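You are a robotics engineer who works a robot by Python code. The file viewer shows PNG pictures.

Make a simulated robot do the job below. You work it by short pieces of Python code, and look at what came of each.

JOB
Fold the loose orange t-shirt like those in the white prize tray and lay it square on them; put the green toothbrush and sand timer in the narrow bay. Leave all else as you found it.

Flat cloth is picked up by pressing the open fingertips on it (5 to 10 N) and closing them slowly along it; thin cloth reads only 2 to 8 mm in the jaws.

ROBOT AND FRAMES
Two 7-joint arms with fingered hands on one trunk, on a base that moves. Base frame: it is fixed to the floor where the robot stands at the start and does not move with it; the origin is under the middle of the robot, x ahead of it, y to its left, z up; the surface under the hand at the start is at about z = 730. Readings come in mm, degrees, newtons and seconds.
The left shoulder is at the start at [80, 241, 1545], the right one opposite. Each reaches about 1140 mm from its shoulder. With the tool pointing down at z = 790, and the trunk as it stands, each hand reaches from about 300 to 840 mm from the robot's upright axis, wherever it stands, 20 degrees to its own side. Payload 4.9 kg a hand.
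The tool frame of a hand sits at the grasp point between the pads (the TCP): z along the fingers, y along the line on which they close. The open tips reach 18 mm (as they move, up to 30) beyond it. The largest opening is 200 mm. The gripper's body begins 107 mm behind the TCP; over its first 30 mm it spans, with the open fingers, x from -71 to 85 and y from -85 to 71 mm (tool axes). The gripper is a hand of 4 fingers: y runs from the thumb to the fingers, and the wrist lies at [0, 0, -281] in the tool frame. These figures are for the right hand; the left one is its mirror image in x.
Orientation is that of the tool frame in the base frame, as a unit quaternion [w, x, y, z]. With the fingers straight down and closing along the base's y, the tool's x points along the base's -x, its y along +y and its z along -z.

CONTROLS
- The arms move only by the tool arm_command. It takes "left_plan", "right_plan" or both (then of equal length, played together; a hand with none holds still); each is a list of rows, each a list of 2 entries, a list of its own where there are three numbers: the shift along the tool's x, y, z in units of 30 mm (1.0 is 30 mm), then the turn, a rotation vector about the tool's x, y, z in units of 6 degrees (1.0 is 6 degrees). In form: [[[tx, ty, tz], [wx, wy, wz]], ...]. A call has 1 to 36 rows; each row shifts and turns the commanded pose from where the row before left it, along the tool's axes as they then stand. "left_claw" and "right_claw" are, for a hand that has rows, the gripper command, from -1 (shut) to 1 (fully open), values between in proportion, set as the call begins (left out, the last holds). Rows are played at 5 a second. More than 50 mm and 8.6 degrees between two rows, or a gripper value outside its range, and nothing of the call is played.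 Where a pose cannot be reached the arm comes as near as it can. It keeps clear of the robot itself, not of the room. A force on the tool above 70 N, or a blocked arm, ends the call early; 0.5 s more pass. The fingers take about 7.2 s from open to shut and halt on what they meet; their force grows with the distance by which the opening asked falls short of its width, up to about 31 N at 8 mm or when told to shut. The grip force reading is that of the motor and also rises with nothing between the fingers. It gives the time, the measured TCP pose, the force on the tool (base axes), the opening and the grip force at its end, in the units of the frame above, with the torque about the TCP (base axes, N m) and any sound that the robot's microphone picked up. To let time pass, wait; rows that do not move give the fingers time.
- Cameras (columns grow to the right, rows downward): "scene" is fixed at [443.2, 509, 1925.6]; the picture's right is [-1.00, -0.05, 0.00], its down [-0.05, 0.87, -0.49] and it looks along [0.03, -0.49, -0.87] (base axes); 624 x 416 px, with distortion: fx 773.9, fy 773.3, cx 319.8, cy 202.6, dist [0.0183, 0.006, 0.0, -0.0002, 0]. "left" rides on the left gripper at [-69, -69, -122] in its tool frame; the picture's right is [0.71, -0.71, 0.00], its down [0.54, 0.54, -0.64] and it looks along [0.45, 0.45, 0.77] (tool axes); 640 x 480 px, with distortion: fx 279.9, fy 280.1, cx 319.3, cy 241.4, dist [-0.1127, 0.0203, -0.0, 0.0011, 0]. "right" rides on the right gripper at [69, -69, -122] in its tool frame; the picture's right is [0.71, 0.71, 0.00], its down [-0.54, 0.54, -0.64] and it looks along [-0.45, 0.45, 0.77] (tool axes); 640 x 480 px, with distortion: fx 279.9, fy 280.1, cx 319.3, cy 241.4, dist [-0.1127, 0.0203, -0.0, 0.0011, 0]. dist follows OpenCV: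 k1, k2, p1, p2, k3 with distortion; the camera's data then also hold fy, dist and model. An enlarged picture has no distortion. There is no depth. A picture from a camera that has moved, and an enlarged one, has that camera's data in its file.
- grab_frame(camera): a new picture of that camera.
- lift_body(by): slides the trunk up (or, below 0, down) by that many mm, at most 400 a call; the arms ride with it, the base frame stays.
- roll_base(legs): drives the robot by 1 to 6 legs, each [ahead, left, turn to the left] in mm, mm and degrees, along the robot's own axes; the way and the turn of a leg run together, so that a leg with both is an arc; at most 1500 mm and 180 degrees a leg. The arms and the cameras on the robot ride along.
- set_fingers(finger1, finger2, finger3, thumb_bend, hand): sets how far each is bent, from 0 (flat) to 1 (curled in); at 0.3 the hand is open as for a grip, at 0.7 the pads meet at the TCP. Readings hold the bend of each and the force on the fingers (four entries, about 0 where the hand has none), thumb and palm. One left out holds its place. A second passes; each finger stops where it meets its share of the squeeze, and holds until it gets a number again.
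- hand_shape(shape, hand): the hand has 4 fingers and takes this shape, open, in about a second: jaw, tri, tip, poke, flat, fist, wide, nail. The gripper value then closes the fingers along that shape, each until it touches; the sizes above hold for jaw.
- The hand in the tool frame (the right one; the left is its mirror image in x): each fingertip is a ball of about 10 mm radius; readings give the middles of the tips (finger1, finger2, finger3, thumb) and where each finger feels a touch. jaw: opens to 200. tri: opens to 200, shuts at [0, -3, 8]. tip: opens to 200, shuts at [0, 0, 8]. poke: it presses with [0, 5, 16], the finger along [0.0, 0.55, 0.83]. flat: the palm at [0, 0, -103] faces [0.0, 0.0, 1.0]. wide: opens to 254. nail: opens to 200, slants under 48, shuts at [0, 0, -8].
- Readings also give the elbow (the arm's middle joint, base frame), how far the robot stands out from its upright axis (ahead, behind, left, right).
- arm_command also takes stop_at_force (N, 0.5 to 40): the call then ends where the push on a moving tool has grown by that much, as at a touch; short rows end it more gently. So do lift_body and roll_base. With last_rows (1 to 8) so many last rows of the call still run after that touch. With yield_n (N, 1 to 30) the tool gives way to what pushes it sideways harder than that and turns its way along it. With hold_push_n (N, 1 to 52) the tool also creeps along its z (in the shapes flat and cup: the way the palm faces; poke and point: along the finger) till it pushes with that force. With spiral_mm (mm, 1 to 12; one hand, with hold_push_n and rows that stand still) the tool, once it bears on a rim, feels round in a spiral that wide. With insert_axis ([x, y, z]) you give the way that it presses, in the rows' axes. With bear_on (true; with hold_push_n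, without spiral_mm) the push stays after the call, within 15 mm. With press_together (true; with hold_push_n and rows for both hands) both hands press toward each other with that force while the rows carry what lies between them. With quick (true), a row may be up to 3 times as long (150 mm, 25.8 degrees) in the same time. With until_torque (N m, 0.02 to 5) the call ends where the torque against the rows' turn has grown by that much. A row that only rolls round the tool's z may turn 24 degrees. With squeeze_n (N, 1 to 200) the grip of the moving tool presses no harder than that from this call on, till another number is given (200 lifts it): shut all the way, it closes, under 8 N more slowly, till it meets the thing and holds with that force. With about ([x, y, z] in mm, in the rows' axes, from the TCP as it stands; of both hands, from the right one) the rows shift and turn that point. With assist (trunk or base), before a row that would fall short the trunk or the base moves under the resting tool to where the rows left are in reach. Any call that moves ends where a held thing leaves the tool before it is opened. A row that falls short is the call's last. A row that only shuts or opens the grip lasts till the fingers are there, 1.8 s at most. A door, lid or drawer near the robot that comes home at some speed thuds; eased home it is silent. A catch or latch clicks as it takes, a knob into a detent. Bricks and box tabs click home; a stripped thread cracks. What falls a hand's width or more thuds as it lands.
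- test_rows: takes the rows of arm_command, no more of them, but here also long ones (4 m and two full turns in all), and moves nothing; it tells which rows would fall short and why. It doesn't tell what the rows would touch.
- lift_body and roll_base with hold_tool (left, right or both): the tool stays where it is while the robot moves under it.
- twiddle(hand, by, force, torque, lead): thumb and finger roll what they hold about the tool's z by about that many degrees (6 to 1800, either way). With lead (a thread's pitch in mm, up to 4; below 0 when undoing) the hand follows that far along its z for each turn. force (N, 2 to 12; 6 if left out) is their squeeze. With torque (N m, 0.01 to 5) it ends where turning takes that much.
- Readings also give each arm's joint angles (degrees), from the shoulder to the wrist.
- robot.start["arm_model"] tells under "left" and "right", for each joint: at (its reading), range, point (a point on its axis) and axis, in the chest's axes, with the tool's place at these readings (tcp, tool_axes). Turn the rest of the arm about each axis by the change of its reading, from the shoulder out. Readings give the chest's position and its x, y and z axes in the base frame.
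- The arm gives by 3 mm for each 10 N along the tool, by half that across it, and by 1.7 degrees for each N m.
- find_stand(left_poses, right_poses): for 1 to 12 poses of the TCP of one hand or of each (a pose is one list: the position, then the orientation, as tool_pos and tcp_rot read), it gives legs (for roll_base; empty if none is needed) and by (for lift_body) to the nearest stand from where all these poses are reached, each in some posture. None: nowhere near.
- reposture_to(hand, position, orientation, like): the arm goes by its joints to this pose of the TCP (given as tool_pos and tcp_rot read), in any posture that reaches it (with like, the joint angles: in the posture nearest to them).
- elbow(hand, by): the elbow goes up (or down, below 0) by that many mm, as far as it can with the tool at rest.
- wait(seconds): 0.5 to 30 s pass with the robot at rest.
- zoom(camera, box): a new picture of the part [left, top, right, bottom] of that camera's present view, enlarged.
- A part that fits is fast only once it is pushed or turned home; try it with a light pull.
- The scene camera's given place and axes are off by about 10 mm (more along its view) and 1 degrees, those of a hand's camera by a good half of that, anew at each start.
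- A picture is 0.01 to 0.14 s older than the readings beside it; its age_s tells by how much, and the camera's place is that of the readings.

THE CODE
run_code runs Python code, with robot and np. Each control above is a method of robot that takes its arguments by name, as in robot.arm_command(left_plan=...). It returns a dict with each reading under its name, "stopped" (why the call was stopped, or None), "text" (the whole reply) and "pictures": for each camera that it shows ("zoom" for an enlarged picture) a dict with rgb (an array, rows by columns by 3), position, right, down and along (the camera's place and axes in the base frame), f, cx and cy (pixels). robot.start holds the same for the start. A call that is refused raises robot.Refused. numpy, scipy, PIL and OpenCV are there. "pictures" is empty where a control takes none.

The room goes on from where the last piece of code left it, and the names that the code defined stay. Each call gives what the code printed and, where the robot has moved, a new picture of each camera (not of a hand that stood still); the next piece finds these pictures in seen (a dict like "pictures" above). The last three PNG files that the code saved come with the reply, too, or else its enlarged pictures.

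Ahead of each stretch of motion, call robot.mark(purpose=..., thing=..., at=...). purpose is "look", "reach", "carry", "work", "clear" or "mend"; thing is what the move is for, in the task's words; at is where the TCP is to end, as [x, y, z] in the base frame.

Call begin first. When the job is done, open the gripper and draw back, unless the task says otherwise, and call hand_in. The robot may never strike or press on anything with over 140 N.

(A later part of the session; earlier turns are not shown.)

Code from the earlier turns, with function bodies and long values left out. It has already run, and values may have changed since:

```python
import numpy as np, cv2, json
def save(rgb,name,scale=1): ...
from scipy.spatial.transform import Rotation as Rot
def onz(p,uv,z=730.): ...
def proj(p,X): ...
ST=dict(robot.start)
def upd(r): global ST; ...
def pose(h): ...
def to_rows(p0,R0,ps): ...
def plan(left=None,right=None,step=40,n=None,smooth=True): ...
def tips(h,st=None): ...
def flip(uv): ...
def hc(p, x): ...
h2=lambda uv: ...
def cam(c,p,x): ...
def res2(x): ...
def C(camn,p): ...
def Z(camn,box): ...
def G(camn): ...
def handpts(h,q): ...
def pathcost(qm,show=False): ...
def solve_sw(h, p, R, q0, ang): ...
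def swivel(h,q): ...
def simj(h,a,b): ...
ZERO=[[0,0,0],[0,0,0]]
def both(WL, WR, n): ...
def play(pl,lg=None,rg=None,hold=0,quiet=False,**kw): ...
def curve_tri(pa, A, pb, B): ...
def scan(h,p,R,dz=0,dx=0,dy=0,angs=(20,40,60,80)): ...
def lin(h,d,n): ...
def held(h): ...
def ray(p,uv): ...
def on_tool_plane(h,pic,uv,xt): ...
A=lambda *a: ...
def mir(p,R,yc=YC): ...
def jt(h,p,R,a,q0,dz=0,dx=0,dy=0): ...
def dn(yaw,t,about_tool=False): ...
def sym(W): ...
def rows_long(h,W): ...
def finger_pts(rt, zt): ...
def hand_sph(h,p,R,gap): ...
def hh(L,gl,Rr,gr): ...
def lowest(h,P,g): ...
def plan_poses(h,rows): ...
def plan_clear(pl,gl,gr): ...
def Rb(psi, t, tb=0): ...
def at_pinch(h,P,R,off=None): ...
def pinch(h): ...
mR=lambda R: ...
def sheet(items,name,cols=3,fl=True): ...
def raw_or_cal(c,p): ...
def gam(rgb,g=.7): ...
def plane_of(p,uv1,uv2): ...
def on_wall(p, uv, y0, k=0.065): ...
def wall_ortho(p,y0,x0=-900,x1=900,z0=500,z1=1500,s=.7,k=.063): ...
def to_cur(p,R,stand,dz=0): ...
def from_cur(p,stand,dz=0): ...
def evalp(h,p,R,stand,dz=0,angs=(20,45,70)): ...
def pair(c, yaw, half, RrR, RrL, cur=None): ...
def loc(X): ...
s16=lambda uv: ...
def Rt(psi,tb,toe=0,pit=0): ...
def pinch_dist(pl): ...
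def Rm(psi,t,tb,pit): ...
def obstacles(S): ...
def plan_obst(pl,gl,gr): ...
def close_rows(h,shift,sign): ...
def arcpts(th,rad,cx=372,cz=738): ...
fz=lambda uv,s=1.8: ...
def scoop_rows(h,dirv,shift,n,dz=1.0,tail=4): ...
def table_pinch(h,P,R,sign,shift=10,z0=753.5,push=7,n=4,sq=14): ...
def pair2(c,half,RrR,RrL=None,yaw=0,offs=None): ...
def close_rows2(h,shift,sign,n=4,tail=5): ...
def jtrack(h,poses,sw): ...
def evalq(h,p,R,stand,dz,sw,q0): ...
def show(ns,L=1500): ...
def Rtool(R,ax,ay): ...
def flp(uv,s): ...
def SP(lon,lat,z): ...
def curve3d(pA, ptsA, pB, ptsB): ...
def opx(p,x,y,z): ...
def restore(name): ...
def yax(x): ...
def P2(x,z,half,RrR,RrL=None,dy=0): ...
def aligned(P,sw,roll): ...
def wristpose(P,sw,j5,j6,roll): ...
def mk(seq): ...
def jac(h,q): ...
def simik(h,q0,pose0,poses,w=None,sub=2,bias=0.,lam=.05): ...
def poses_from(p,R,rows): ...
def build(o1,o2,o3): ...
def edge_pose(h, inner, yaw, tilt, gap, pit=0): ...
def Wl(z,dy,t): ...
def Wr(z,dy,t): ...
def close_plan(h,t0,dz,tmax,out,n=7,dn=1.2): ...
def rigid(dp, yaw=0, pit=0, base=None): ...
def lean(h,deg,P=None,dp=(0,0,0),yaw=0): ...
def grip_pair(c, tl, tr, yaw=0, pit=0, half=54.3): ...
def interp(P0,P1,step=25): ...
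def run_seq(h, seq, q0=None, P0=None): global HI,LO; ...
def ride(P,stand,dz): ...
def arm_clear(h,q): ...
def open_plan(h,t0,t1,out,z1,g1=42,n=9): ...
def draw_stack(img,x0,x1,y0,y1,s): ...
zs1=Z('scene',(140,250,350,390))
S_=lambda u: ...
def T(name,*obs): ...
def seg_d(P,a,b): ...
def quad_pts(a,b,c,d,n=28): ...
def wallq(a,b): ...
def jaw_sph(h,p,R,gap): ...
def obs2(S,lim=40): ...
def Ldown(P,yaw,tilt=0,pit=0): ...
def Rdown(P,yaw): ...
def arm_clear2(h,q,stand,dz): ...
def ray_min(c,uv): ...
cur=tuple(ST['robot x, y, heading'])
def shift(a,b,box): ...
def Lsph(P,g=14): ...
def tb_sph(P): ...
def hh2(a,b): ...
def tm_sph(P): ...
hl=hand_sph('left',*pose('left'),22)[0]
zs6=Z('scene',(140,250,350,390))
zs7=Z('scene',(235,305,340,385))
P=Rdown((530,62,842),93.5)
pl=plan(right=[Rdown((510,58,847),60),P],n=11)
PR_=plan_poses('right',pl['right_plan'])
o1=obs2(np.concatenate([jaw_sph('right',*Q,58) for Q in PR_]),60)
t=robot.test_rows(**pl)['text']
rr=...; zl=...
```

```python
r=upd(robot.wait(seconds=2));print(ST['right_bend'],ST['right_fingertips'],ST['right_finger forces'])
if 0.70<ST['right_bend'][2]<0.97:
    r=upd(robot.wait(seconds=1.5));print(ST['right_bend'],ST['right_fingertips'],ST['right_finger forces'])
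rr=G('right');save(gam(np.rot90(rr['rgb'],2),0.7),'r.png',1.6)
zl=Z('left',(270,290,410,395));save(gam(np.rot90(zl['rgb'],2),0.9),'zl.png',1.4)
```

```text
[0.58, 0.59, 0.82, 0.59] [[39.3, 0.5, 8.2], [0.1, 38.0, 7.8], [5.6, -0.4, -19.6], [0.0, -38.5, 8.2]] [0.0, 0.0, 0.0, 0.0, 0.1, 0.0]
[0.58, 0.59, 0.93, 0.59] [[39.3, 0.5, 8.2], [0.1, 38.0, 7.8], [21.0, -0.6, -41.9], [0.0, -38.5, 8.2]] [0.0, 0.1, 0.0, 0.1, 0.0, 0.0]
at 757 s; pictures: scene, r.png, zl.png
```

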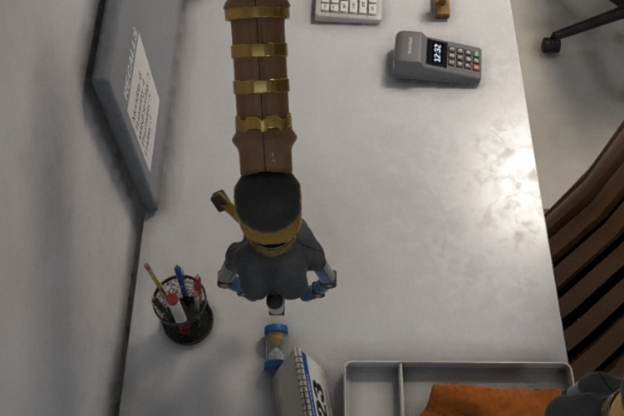

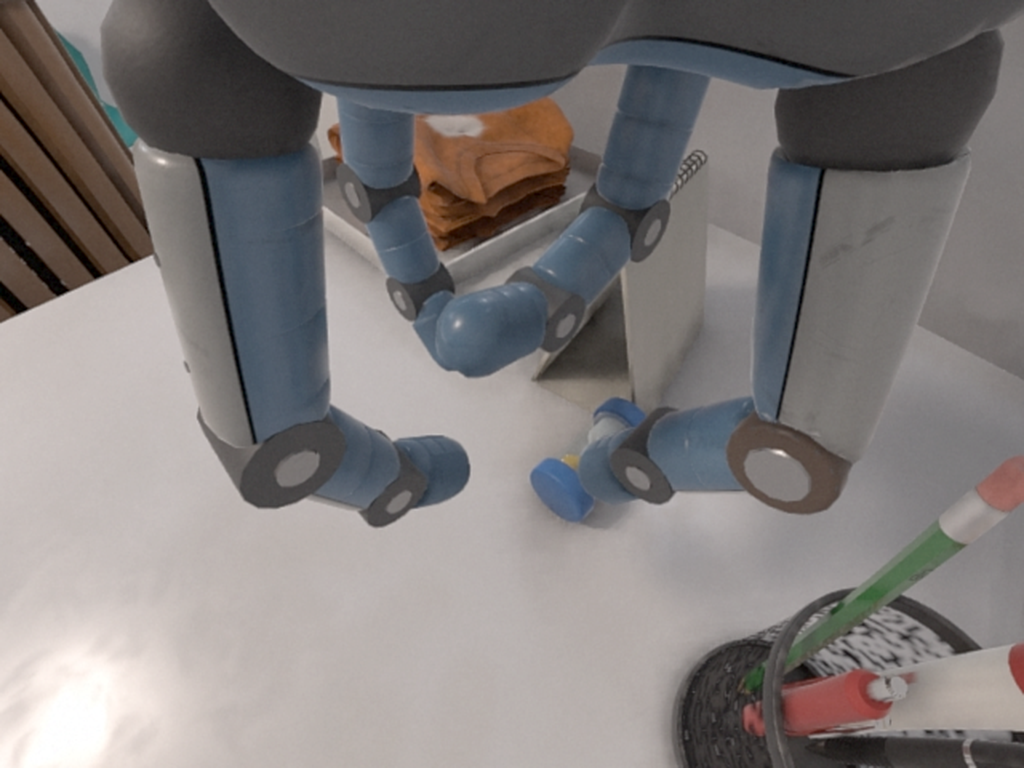

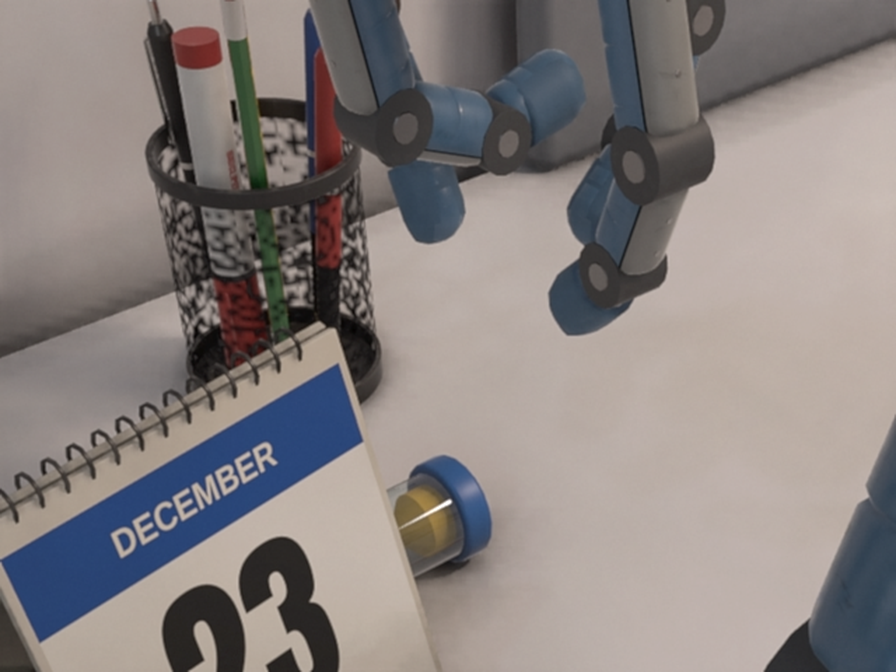

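```python
pR,RR=pose('right')
def tool_pt(c,uv,yplane):
    p=np.array(c['position'],float);d=(onz(c,[uv],700)[0]-p);pt=RR.inv().apply(p-pR);dt=RR.inv().apply(d);return (pt+dt*(yplane-pt[1])/dt[1]).round()
print('distal',tool_pt(rr,fz((565,325),1.6),-10),'mid',tool_pt(rr,fz((653,230),1.6),-12))
rB=rr
print('timer faces (right cam)',onz(rr,[fz((557,491),1.6)],749.5).round(1),T('bottom face',(rr,fz((557,491),1.6)),(zs7,S_((456,200)))))
def chain(pts,rads):
    o=[]
    for (a,b),(r0,r1) in zip(zip(pts[:-1],pts[1:]),zip(rads[:-1],rads[1:])):
        for s_ in np.linspace(0,1,6): o.append([*(np.array(a)+(np.array(b)-np.array(a))*s_),r0+(r1-r0)*s_])
    return np.array(o)
CURL=chain([(56,-112),(43,-48),(4,-36),(-22,-48)],[15,14,12,10])
def cus_sph(P,rp,r1=48):
    S=[]
    for d,F in(((0,1),finger_pts(rp,8)),((0,-1),finger_pts(rp,8)),((1,0),finger_pts(r1,8)),((-1,0),CURL)):
        for r_,z,rad in F: S.append([d[0]*r_,d[1]*r_,z,rad])
        S.append([d[0]*45,d[1]*45,-133,27])
    for z,rad in((-140,45),(-175,42),(-210,42),(-245,45),(-281,58)): S.append([0,0,z,rad])
    for q in((69,-69,-124,21),(55,-55,-145,15),(40,-40,-165,15)): S.append(list(q))
    S=np.array(S,float);return np.c_[P[0]+P[1].apply(S[:,:3]),S[:,3]]
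def Rlean(P,a,yaw=93.5):
    # a>0: the hand leans toward the timer's top end (+y)
    R=Rot.from_euler('z',yaw-90,degrees=True)*Rot.from_euler('x',-a,degrees=True)*Rot.from_euler('z',90,degrees=True)*Rb(180,0,0)
    return at_pinch('right',P,R,off=(0,0,8))
print(Rlean((0,0,0),50)[1].apply([0,0,1]).round(2))
for a in(0,-4):
    for y in(104,108): print('pick',a,y,[obs2(cus_sph(Rlean((536,y,747.5),a),rp),40) for rp in(36,26)])
for a in(48,52,55): print('regrip',a,obs2(cus_sph(Rlean((500,-70,750),a),34),60))
for t_ in(28,32,36):
    for y in(200,212): print('place',t_,y,[obs2(cus_sph(Rlean((379,y,782),-t_,93),rp),30) for rp in(26,36)])
SQ=[Rlean((536,104,747.5),-3),Rlean((520,30,765),0),Rlean((500,-95,748),0),Rlean((500,-70,750),52),Rlean((490,-60,820),45),Rlean((420,60,835),-10),Rlean((379,205,820),-32),Rlean((379,205,782),-32)]
for x in run_seq('right',[(P,cur,0) for P in SQ]): print(x)
```

```text
distal [ -7. -10. -30.] mid [-44. -12. -47.]
bottom face [538.7  82.  755.2] [0.6 0.6]
timer faces (right cam) [[536.4  84.2 749.5]] [538.71062895  82.02740016 755.2139185 ]
[ 0.05 -0.76 -0.64]
pick 0 104 [{'cal': 1, 'pens': 20, 'table': np.float64(6.5)}, {'cal': 1, 'pens': 20, 'table': np.float64(6.5)}]
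pick 0 108 [{'cal': 0, 'pens': 19, 'table': np.float64(6.5)}, {'cal': 0, 'pens': 19, 'table': np.float64(6.5)}]
pick -4 104 [{'cal': 4, 'pens': 22, 'table': np.float64(3.2)}, {'cal': 4, 'pens': 22, 'table': np.float64(3.2)}]
pick -4 108 [{'cal': 2, 'pens': 20, 'table': np.float64(3.2)}, {'cal': 2, 'pens': 20, 'table': np.float64(3.2)}]
regrip 48 {'cal': 16, 'table': np.float64(9.0)}
regrip 52 {'cal': -1, 'table': np.float64(5.6)}
regrip 55 {'cal': -14, 'table': np.float64(1.9)}
place 28 200 [{'cal': 16, 'tray': 5, 'shirt': 19, 'table': np.float64(18.5)}, {'cal': 13, 'tray': 5, 'shirt': 15, 'table': np.float64(18.5)}]
place 28 212 [{'cal': 13, 'tray': 12, 'shirt': 19, 'table': np.float64(18.5)}, {'cal': 10, 'tray': 12, 'shirt': 14, 'table': np.float64(18.5)}]
place 32 200 [{'cal': 16, 'tray': 3, 'shirt': 18, 'table': np.float64(15.6)}, {'cal': 13, 'tray': 3, 'shirt': 15, 'table': np.float64(15.6)}]
place 32 212 [{'cal': 13, 'tray': 9, 'shirt': 18, 'table': np.float64(15.6)}, {'cal': 10, 'tray': 9, 'shirt': 14, 'table': np.float64(15.6)}]
place 36 200 [{'cal': 16, 'tray': 0, 'shirt': 18, 'table': np.float64(12.8)}, {'cal': 13, 'tray': 0, 'shirt': 14, 'table': np.float64(12.8)}]
place 36 212 [{'cal': 13, 'tray': 6, 'shirt': 17, 'table': np.float64(12.8)}, {'cal': 10, 'tray': 6, 'shirt': 13, 'table': np.float64(12.8)}]
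{'q': [17, 62, -126, 62, 77, -44, -97], 'm': 19, 'err': 0.0, 'el': [476, -205, 1325], 'wall': 999, 'j6': 44}
{'q': [25, 66, -132, 76, 71, -46, -88], 'm': 15, 'err': 0.0, 'el': [501, -259, 1349], 'wall': 999, 'j6': 44}
{'q': [38, 68, -142, 87, 60, -42, -82], 'm': 5, 'err': 0.0, 'el': [507, -355, 1359], 'wall': 999, 'j6': 42}
{'q': [-18, 46, -128, 11, 91, -87, -112], 'm': 6, 'err': 0.6, 'el': [293, -70, 1227], 'wall': 554, 'j6': 45}
{'q': [5, 64, -134, 60, 86, -86, -89], 'm': 13, 'err': 3.4, 'el': [452, -131, 1334], 'wall': 999, 'j6': 86}
{'q': [32, 69, -133, 99, 53, -46, -68], 'm': 13, 'err': 0.0, 'el': [514, -309, 1370], 'wall': 999, 'j6': 46}
{'q': [31, 56, -126, 90, 37, -31, -66], 'm': 15, 'err': 0.0, 'el': [464, -296, 1286], 'wall': 999, 'j6': 31}
{'q': [29, 53, -127, 84, 37, -27, -67], 'm': 20, 'err': 0.0, 'el': [449, -284, 1267], 'wall': 777, 'j6': 27}
at 757 s; pictures: none, as the robot has not moved
```

```python
def Rlean2(P,a,yaw,b=0):
    R=Rot.from_euler('y',b,degrees=True)*Rlean((0,0,0),a,yaw)[1];return at_pinch('right',P,R,off=(0,0,8))
for y in(98,102):
  for yaw in(93,87,82):
    for b in(0,4):
        print(y,yaw,b,obs2(cus_sph(Rlean2((536.5,y,748),-4,yaw,b),36),40))
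for loc in((440,-60),(400,-50),(370,-30),(400,-100),(440,-20)):
    SQ=[Rlean((536,100,747.5),-4,87),Rlean((520,30,765),-3,87),Rlean((*loc,748),-4,87),Rlean((loc[0],loc[1]+25,750),52,87),Rlean((loc[0],loc[1]+35,810),45,88),Rlean((385,100,835),-10,91),Rlean((379,210,820),-30,93),Rlean((379,210,782),-30,93)]
    o=run_seq('right',[(P,cur,0) for P in SQ]);print(loc,obs2(cus_sph(SQ[3],34),60),[x['m'] for x in o],max(x['err'] for x in o),o[2]['q'],o[3]['q'],o[-1]['q'],hh2(hl,cus_sph(SQ[3],34)),hh2(hl,cus_sph(SQ[4],34)))
```

```text
98 93 0 {'cal': 9, 'pens': 24, 'table': np.float64(3.7)}
98 93 4 {'cal': 12, 'pens': 19, 'table': np.float64(3.5)}
98 87 0 {'cal': 12, 'pens': 23, 'table': np.float64(3.7)}
98 87 4 {'cal': 15, 'pens': 19, 'table': np.float64(3.8)}
98 82 0 {'cal': 14, 'pens': 22, 'table': np.float64(3.7)}
98 82 4 {'cal': 18, 'pens': 18, 'table': np.float64(4.1)}
102 93 0 {'cal': 6, 'pens': 24, 'table': np.float64(3.7)}
102 93 4 {'cal': 9, 'pens': 17, 'table': np.float64(3.5)}
102 87 0 {'cal': 9, 'pens': 24, 'table': np.float64(3.7)}
102 87 4 {'cal': 13, 'pens': 20, 'table': np.float64(3.8)}
102 82 0 {'cal': 12, 'pens': 23, 'table': np.float64(3.7)}
102 82 4 {'cal': 16, 'pens': 19, 'table': np.float64(4.1)}
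(440, -60) {'cal': 7, 'tray': 34, 'table': np.float64(5.6)} [19, 15, 6, 7, 2, 2, 2, 6] 30.2 [39, 65, -141, 92, 50, -43, -66] [-21, 46, -122, 10, 94, -90, -106] [-13, 47, -93, 25, 84, -45, -107] 154.0 147.0
(400, -50) {'cal': 33, 'tray': 23, 'table': np.float64(5.6)} [19, 15, 6, 7, 21, 18, 19, 21] 3.2 [38, 63, -141, 95, 45, -46, -60] [-24, 46, -119, 11, 93, -92, -102] [26, 54, -126, 83, 36, -30, -62] 120.0 112.0
(370, -30) {'cal': 47, 'tray': 11, 'shirt': 55, 'table': np.float64(5.6)} [19, 15, 7, 8, 22, 20, 21, 23] 3.2 [36, 62, -140, 96, 43, -49, -57] [-27, 46, -116, 11, 92, -93, -100] [27, 54, -124, 83, 37, -30, -64] 89.0 79.0
(400, -100) {'cal': 41, 'tray': 59, 'table': np.float64(5.6)} [19, 15, 2, 3, 17, 17, 20, 22] 0.0 [44, 65, -145, 99, 41, -45, -61] [-5, 51, -128, 42, 87, -90, -88] [26, 53, -125, 82, 38, -28, -66] 157.0 154.0
(440, -20) {'cal': -1, 'tray': 15, 'table': np.float64(5.6)} [19, 15, 9, 2, 2, 2, 2, 6] 33.8 [34, 64, -138, 89, 52, -44, -66] [-27, 47, -117, 4, 93, -90, -108] [-15, 50, -95, 25, 83, -44, -104] 131.0 121.0
at 757 s; pictures: none, as the robot has not moved
```

```python
P1=Rlean2((536.5,100,748),-4,87,3)
pl=plan(right=[Rlean2((535,80,800),-3,89,2),Rlean2((536.5,97,768),-4,87,3),P1],n=9);PR_=plan_poses('right',pl['right_plan'])
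o1=obs2(np.concatenate([cus_sph(Q,38.5,39.3) for Q in PR_]),60);print(o1)
t=robot.test_rows(**pl)['text'];print(t.split('\n')[0])
if t.startswith('every') and min(o1['cal'],o1['pens'])>9:
    play(pl,squeeze_n=11);print(ST['right_bend'],ST['right_fingertips'],ST['right_finger forces'],tips('right').round(1).tolist())
    zr=Z('right',(170,90,470,315));save(gam(np.rot90(zr['rgb'],2),0.7),'zr.png',1.6)
    zs8=Z('scene',(200,260,360,390));save(gam(zs8['rgb'],0.7),'zs.png',1.6)
```

```text
{'cal': 13, 'pens': 18, 'table': np.float64(4.4)}
every row is in reach
left p [158.4 310.3 993.5] z [ 0. -0. -1.] y [ 0.14 -0.99  0.  ] F [0.3, -0.5, -0.7] gap 22.4 grip 0.0 J [71.8, 75.0, -127.4, 130.1, 52.8, -73.4, -41.1] elb [-164.0, 535.0, 1416.0]
right p [536.2  99.  755.5] z [-0.05  0.06 -1.  ] y [-1.    0.05  0.05] F [-0.8, 0.0, 0.2] gap 40.3 grip 0.1 J [19.0, 60.8, -123.6, 60.4, 79.9, -45.3, -96.0] elb [475.0, -219.0, 1319.0]
t 759.8 stopped None chest [-73.2, -134.6, 1556.4]
  > right joints allow a turn about the tool's z of: [280.0, -70.0]
[0.58, 0.59, 1.0, 0.59] [[39.3, 0.5, 8.2], [0.1, 38.0, 7.8], [25.8, -0.2, -57.0], [0.0, -38.5, 8.2]] [0.0, 0.0, 0.0, 0.0, 0.0, 0.0] [[533.4, 60.3, 745.0], [497.9, 101.1, 749.7], [537.9, 69.7, 810.8], [574.2, 97.8, 745.4]]
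at 760 s; pictures: scene, right, zr.png, zs.png
```

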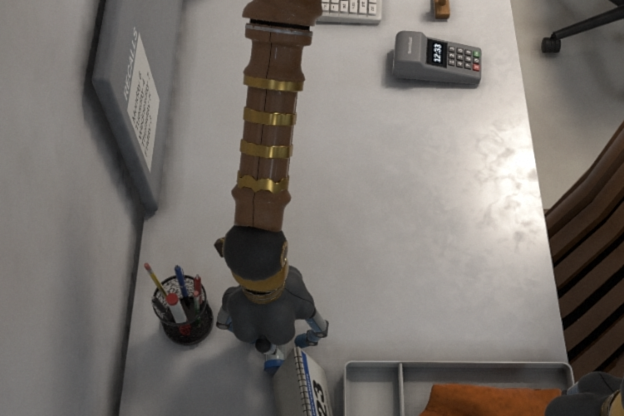

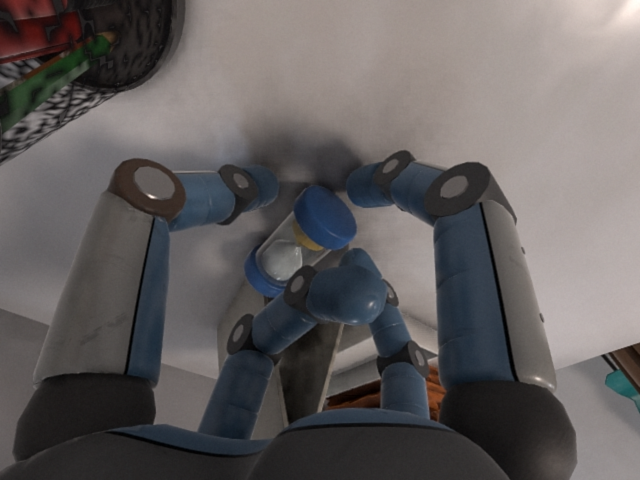

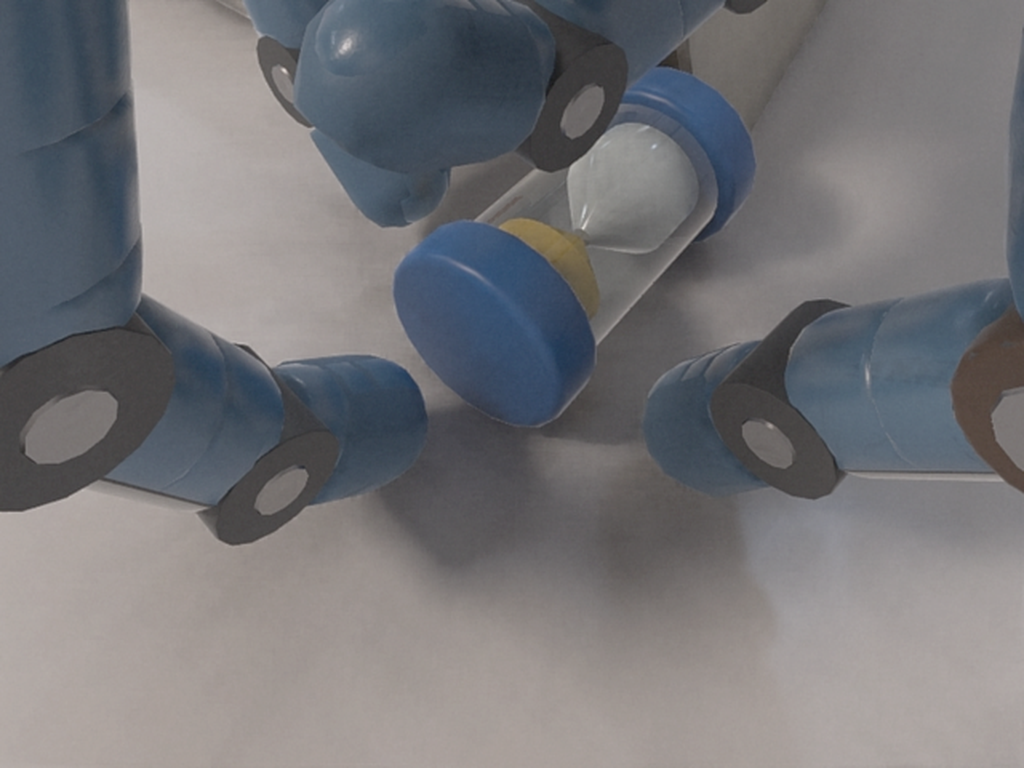

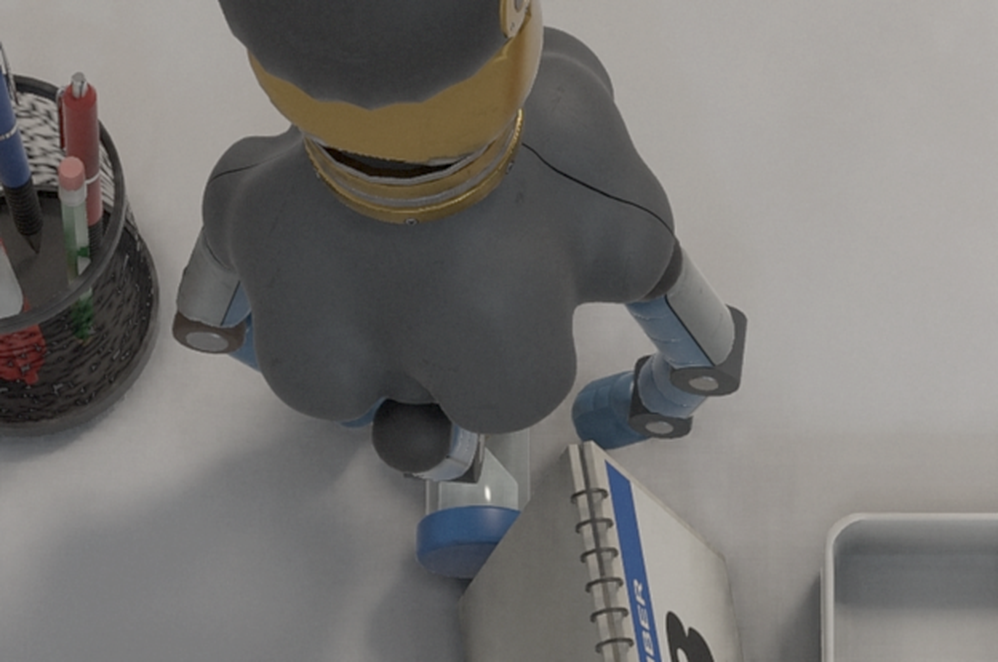

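```python
print(onz(zr,[flp((470,338),1.6),flp((582,236),1.6)],749.5).round(1).tolist())
r=upd(robot.set_fingers(finger2=0.7,thumb_bend=0.7,hand='right'))
print(ST['right_bend'],ST['right_fingertips'],ST['right_finger forces'],ST['right_grip_force'],ST['right_ft_force'])
zr=Z('right',(170,90,470,315));save(gam(np.rot90(zr['rgb'],2),0.7),'zr.png',1.6)
```

```text
[[537.9, 81.6, 749.5], [536.2, 113.3, 749.5]]
[0.58, 0.62, 1.0, 0.65] [[39.3, 0.5, 8.2], [-0.1, 30.6, 9.4], [25.8, -0.2, -57.0], [-0.2, -25.9, 10.8]] [0.1, 0.1, 0.0, 0.1, 0.0, 0.1] 0.0 [-0.2, 0.4, -0.4]
at 761 s; pictures: scene, right, zr.png
```

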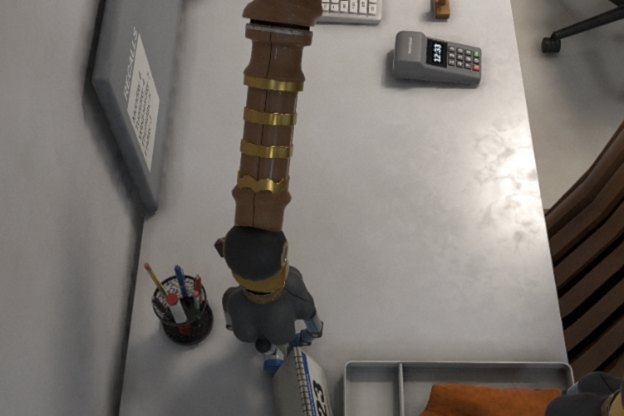

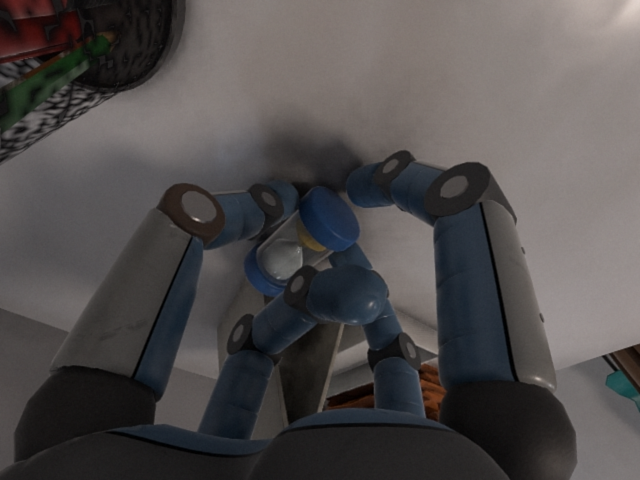

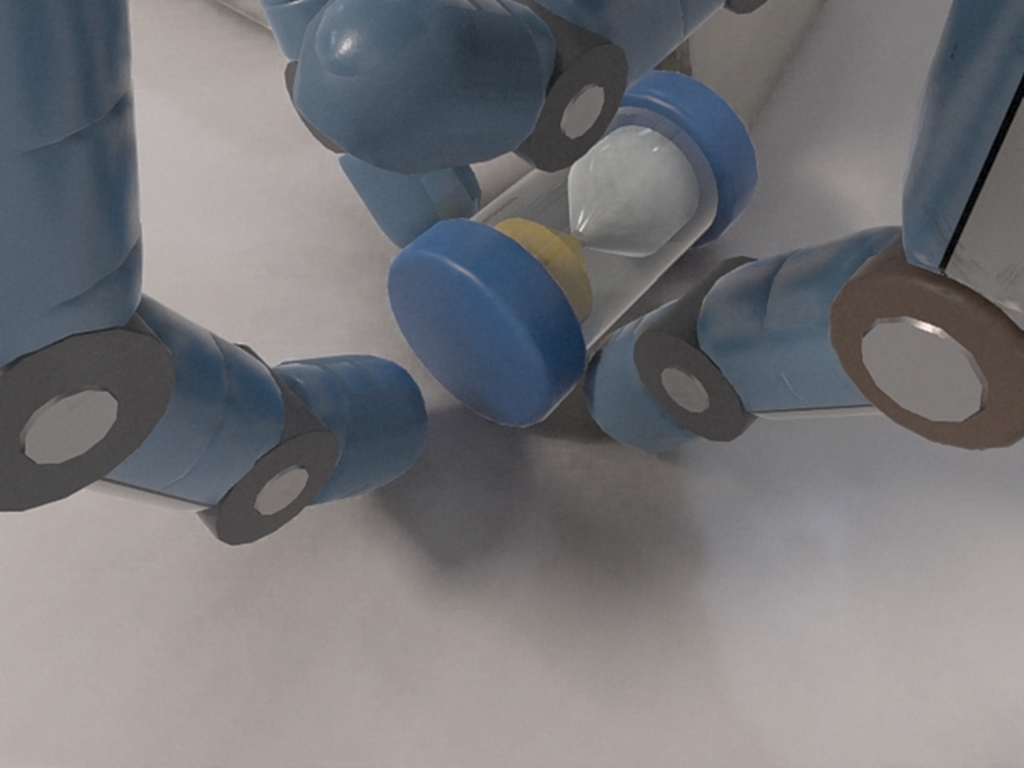

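```python
r=upd(robot.wait(seconds=0.8))
print(ST['right_bend'],ST['right_fingertips'],ST['right_finger forces'],ST['right_grip_force'],ST['right_ft_force'],tips('right').round(1).tolist())
zr=Z('right',(170,90,470,315));save(gam(np.rot90(zr['rgb'],2),0.7),'zr.png',1.6)
```

```text
[0.58, 0.6, 1.0, 0.7] [[39.3, 0.5, 8.2], [0.3, 31.8, 12.6], [25.8, -0.2, -57.0], [-0.6, -14.1, 10.8]] [0.1, 5.3, 0.1, 0.0, 5.8, 0.1] 5.4 [0.5, -0.1, 1.9] [[534.3, 60.6, 745.9], [504.9, 101.2, 745.4], [538.7, 69.9, 811.6], [550.8, 99.8, 745.0]]
at 762 s; pictures: scene, right, zr.png
```

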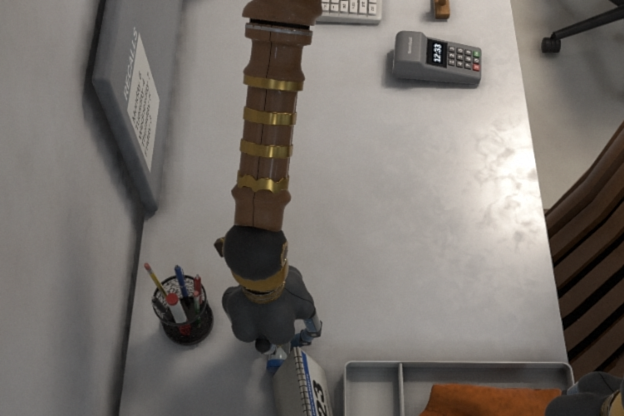

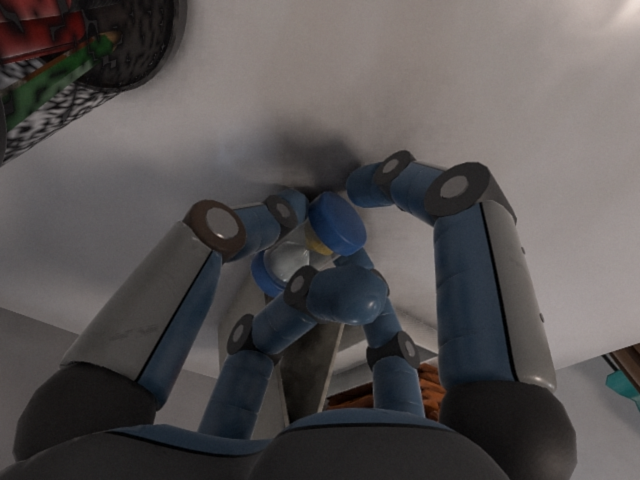

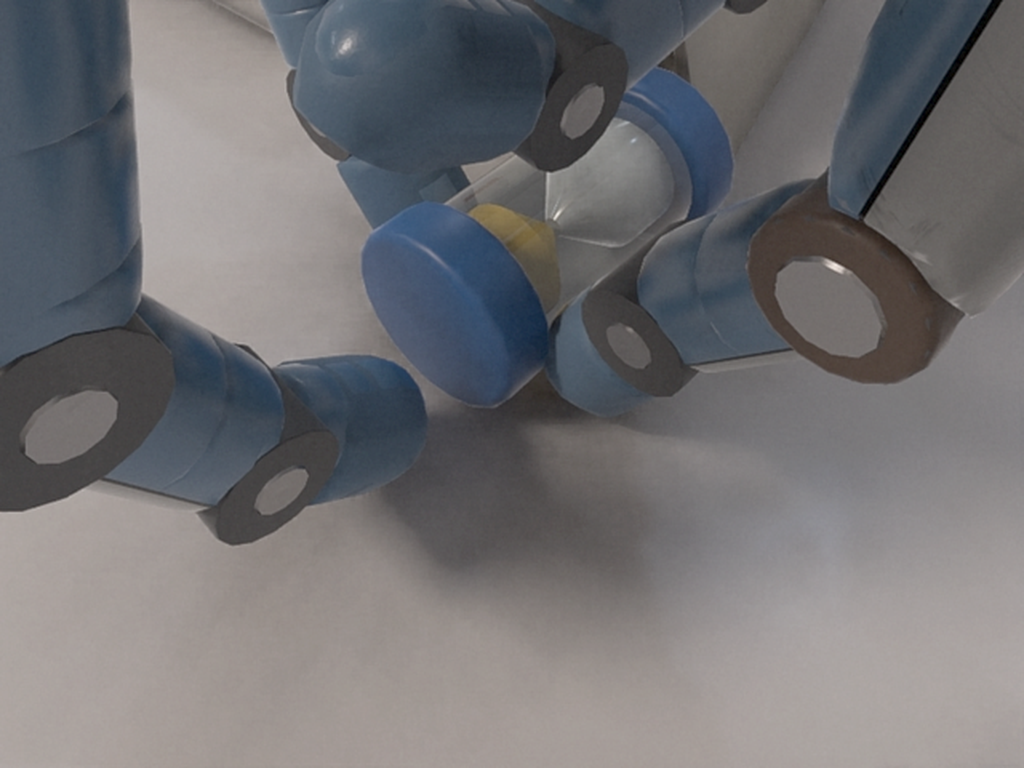

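```python
p,R=pose('right');c=pinch('right')
def mv(dp,yaw=0):
    Q=Rot.from_euler('z',yaw,degrees=True);return (c+np.array(dp,float)+Q.apply(p-c),Q*R)
W=[mv((1,-25,4)),mv((-25,-80,7),2),mv((-85,-160,7),8),mv((-113,-195,0.5),11)]
pl=plan(right=W,n=16);PR_=plan_poses('right',pl['right_plan'])
o1=obs2(np.concatenate([cus_sph(Q,30,39.3) for Q in PR_]),60);print(o1)
t=robot.test_rows(**pl)['text'];print(t.split('\n')[0])
if t.startswith('every'):
    robot.mark(purpose='mend',thing='fallen sand timer',at=W[-1][0].round().tolist())
    play(pl);print(ST['right_bend'],ST['right_fingertips'],ST['right_finger forces'],tips('right').round(1).tolist())
    zr=Z('right',(170,90,470,315));save(gam(np.rot90(zr['rgb'],2),0.7),'zr.png',1.6)
    zs8=Z('scene',(280,170,440,290));save(gam(zs8['rgb'],0.7),'zs.png',1.6)
```

```text
{'cal': 17, 'pens': 19, 'table': np.float64(5.5)}
every row is in reach
left p [158.5 309.8 993.7] z [ 0. -0. -1.] y [ 0.14 -0.99  0.  ] F [0.4, -0.3, -0.3] gap 22.4 grip 0.1 J [71.8, 74.9, -127.4, 129.9, 52.9, -73.3, -41.2] elb [-163.0, 535.0, 1416.0]
right p [423.6 -94.2 756.3] z [-0.06  0.06 -1.  ] y [-0.99 -0.14  0.05] F [0.3, -1.2, 2.2] gap 26.2 grip 5.3 J [49.7, 60.4, -137.5, 93.9, 51.0, -48.8, -89.5] elb [465.0, -425.0, 1310.0]
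t 766.2 stopped None chest [-73.7, -136.3, 1556.8]
  > right joints allow a turn about the tool's z of: [310.0, -90.0]
[0.58, 0.59, 1.0, 0.7] [[39.3, 0.5, 8.2], [0.6, 33.0, 13.2], [25.8, -0.2, -57.0], [0.6, -12.6, 10.5]] [0.1, 5.6, 0.0, 0.0, 5.2, 0.1] [[427.9, -132.6, 745.5], [390.3, -98.6, 744.8], [430.7, -123.1, 811.4], [435.5, -92.4, 745.2]]
at 766 s; pictures: scene, right, zr.png, zs.png
```

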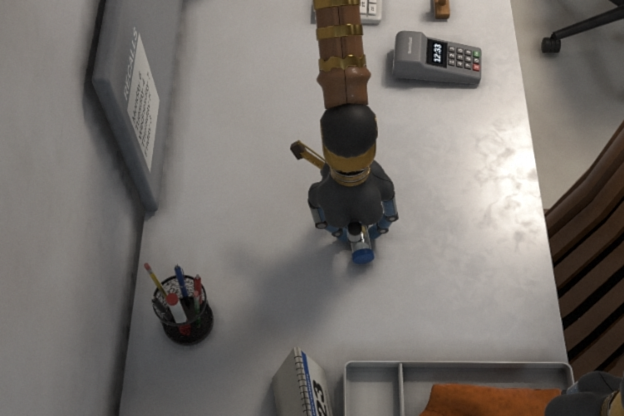

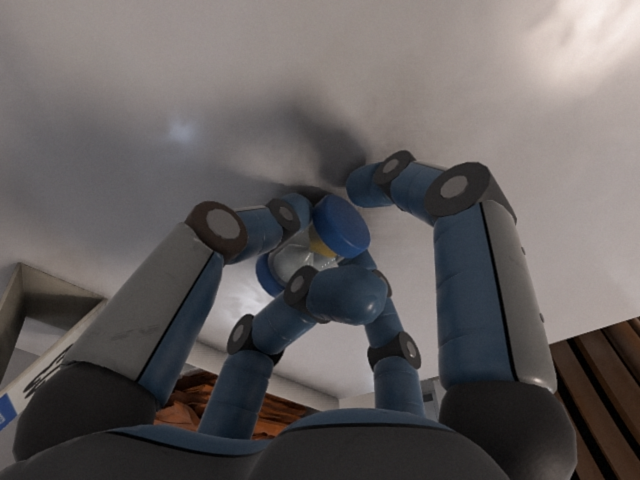

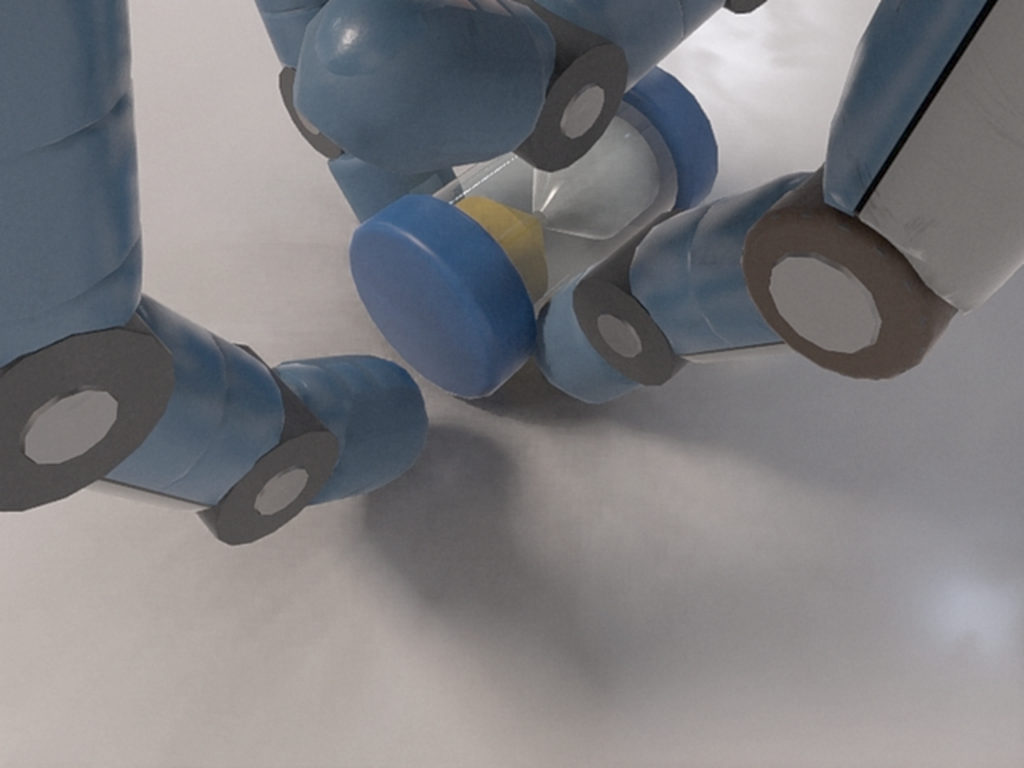

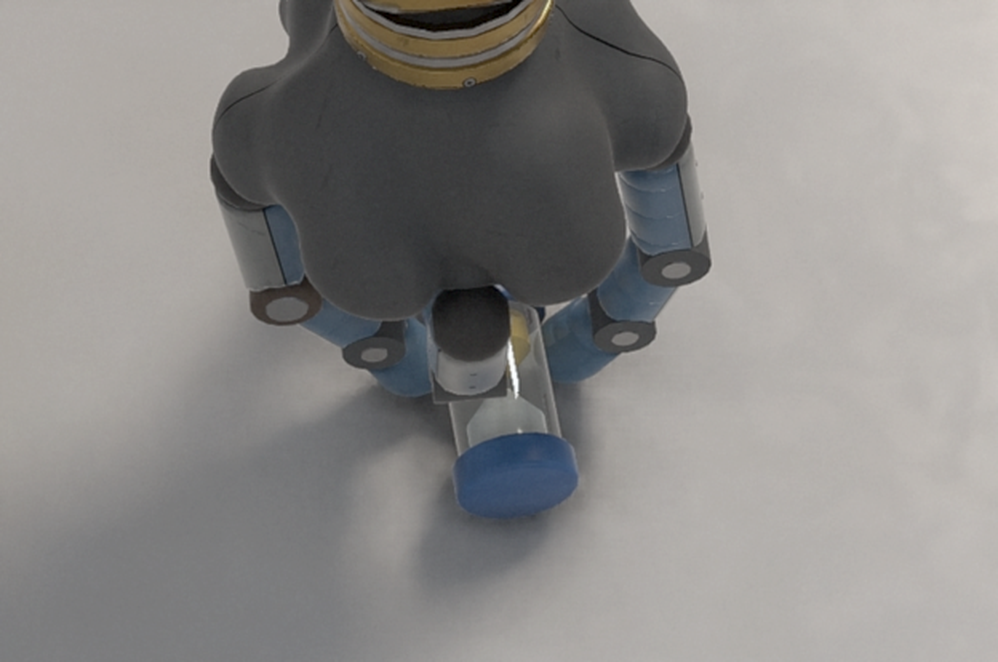

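```python
p,R=pose('right')
r=upd(robot.arm_command(right_plan=to_rows(p,R,[(p+A(0,0,-2),R),(p+A(0,0,-3.3),R)]),squeeze_n=16))
print(ST['right_ft_force'],ST['right_finger forces'],tips('right').round(1).tolist())
r=upd(robot.set_fingers(finger2=0.56,thumb_bend=0.58,hand='right'))
print(ST['right_bend'],ST['right_fingertips'],ST['right_finger forces'])
zr=Z('right',(170,90,470,315));save(gam(np.rot90(zr['rgb'],2),0.7),'zr.png',1.6)
zs8=Z('scene',(310,200,415,280));save(gam(zs8['rgb'],0.7),'zs.png',1.6)
```

```text
[1.3, 0.1, 3.9] [0.1, 8.5, 0.0, 0.0, 8.2, 0.1] [[428.5, -132.0, 742.4], [388.1, -98.4, 741.2], [431.3, -122.5, 808.3], [431.8, -92.2, 745.7]]
[0.58, 0.56, 1.0, 0.61] [[39.3, 0.5, 8.2], [1.4, 40.4, 14.7], [25.8, -0.2, -57.0], [-0.5, -27.9, 6.7]] [0.0, 3.4, 0.0, 0.0, 0.0, 0.0]
at 768 s; pictures: scene, right, zr.png, zs.png
```

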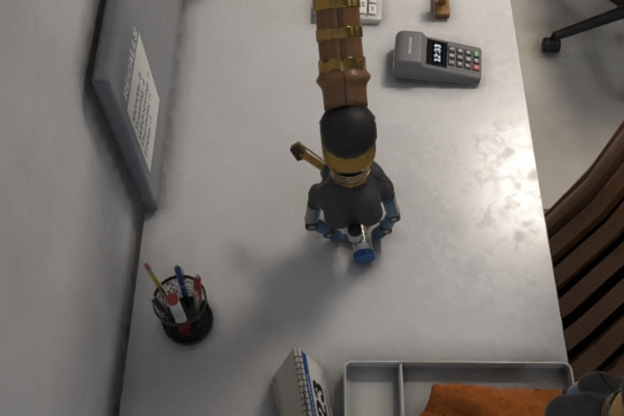

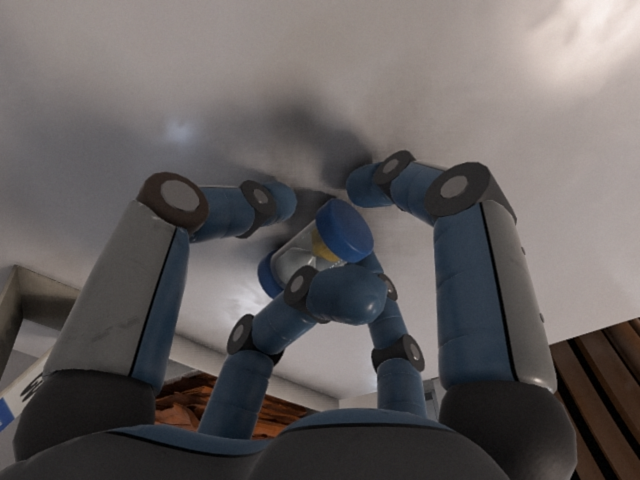

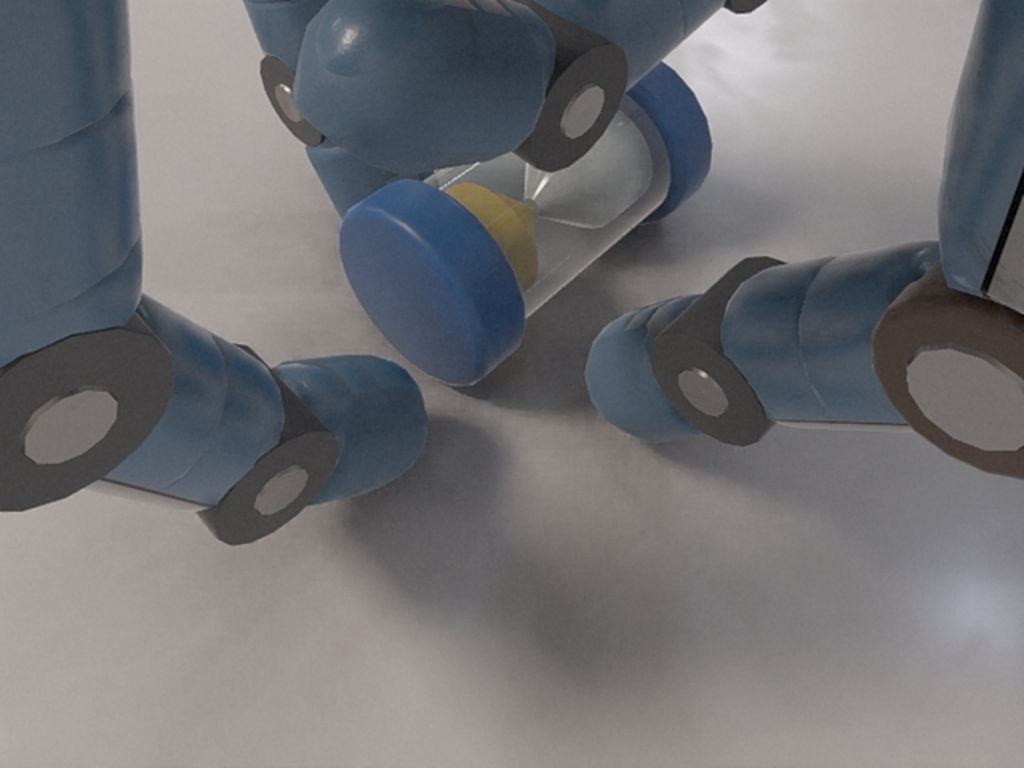

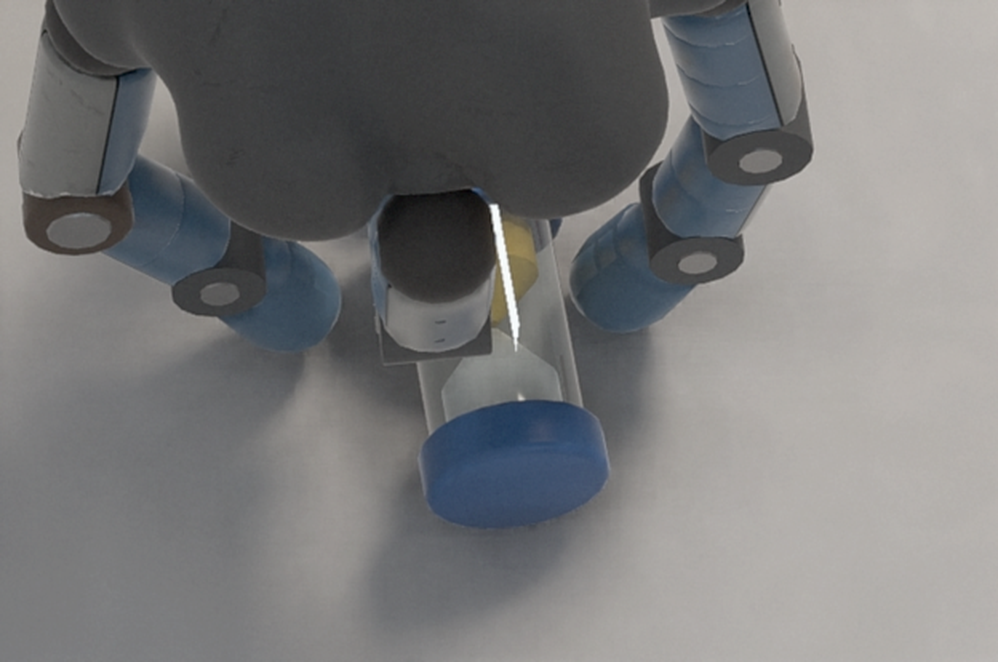

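```python
zr=Z('right',(170,90,470,315));zs9=Z('scene',(310,200,415,280))
Bf=onz(zr,[flp((413,298),1.6)],749.5)[0];Wz=onz(zr,[flp((533,204),1.6)],749.5)[0];Tf=onz(zs9,[(517/1.6,486/1.6)],749.5)[0]
print(Bf.round(1),Wz.round(1),Tf.round(1),'scene moved',np.abs(zs9['rgb'].astype(int)-zs8['rgb'].astype(int))[250:330,260:380].mean().round(2))
u=(Wz-Bf)/np.linalg.norm(Wz-Bf);print(np.degrees(np.arctan2(u[1],u[0])).round(1),np.linalg.norm(Wz-Bf).round(1),np.degrees(np.arctan2(*(Tf-Bf)[[1,0]])).round(1),np.linalg.norm(Tf-Bf).round(1))
print('scene view of tips',[np.round(proj(zs9,[t])[0]*1.6) for t in tips('right')[[1,3]]])
r=robot.test_rows(right_plan=[ZERO]);print(r['text'])
save(gam(zs9['rgb'],0.7),'zs.png',1.6)
```

```text
[ 416.2 -114.5  749.5] [409.4 -83.1 749.5] [402.4 -46.  749.5] scene moved 1.1
102.2 32.1 101.4 69.9
scene view of tips [array([622., 270.]), array([292., 292.])]
every row is in reach
right fingertips at the last pose, as now bent (base frame): [[428.0, -132.0, 742.0], [383.0, -100.0, 740.0], [430.0, -123.0, 807.0], [451.0, -89.0, 744.0]]
at 768 s; pictures: scene, zs.png
```

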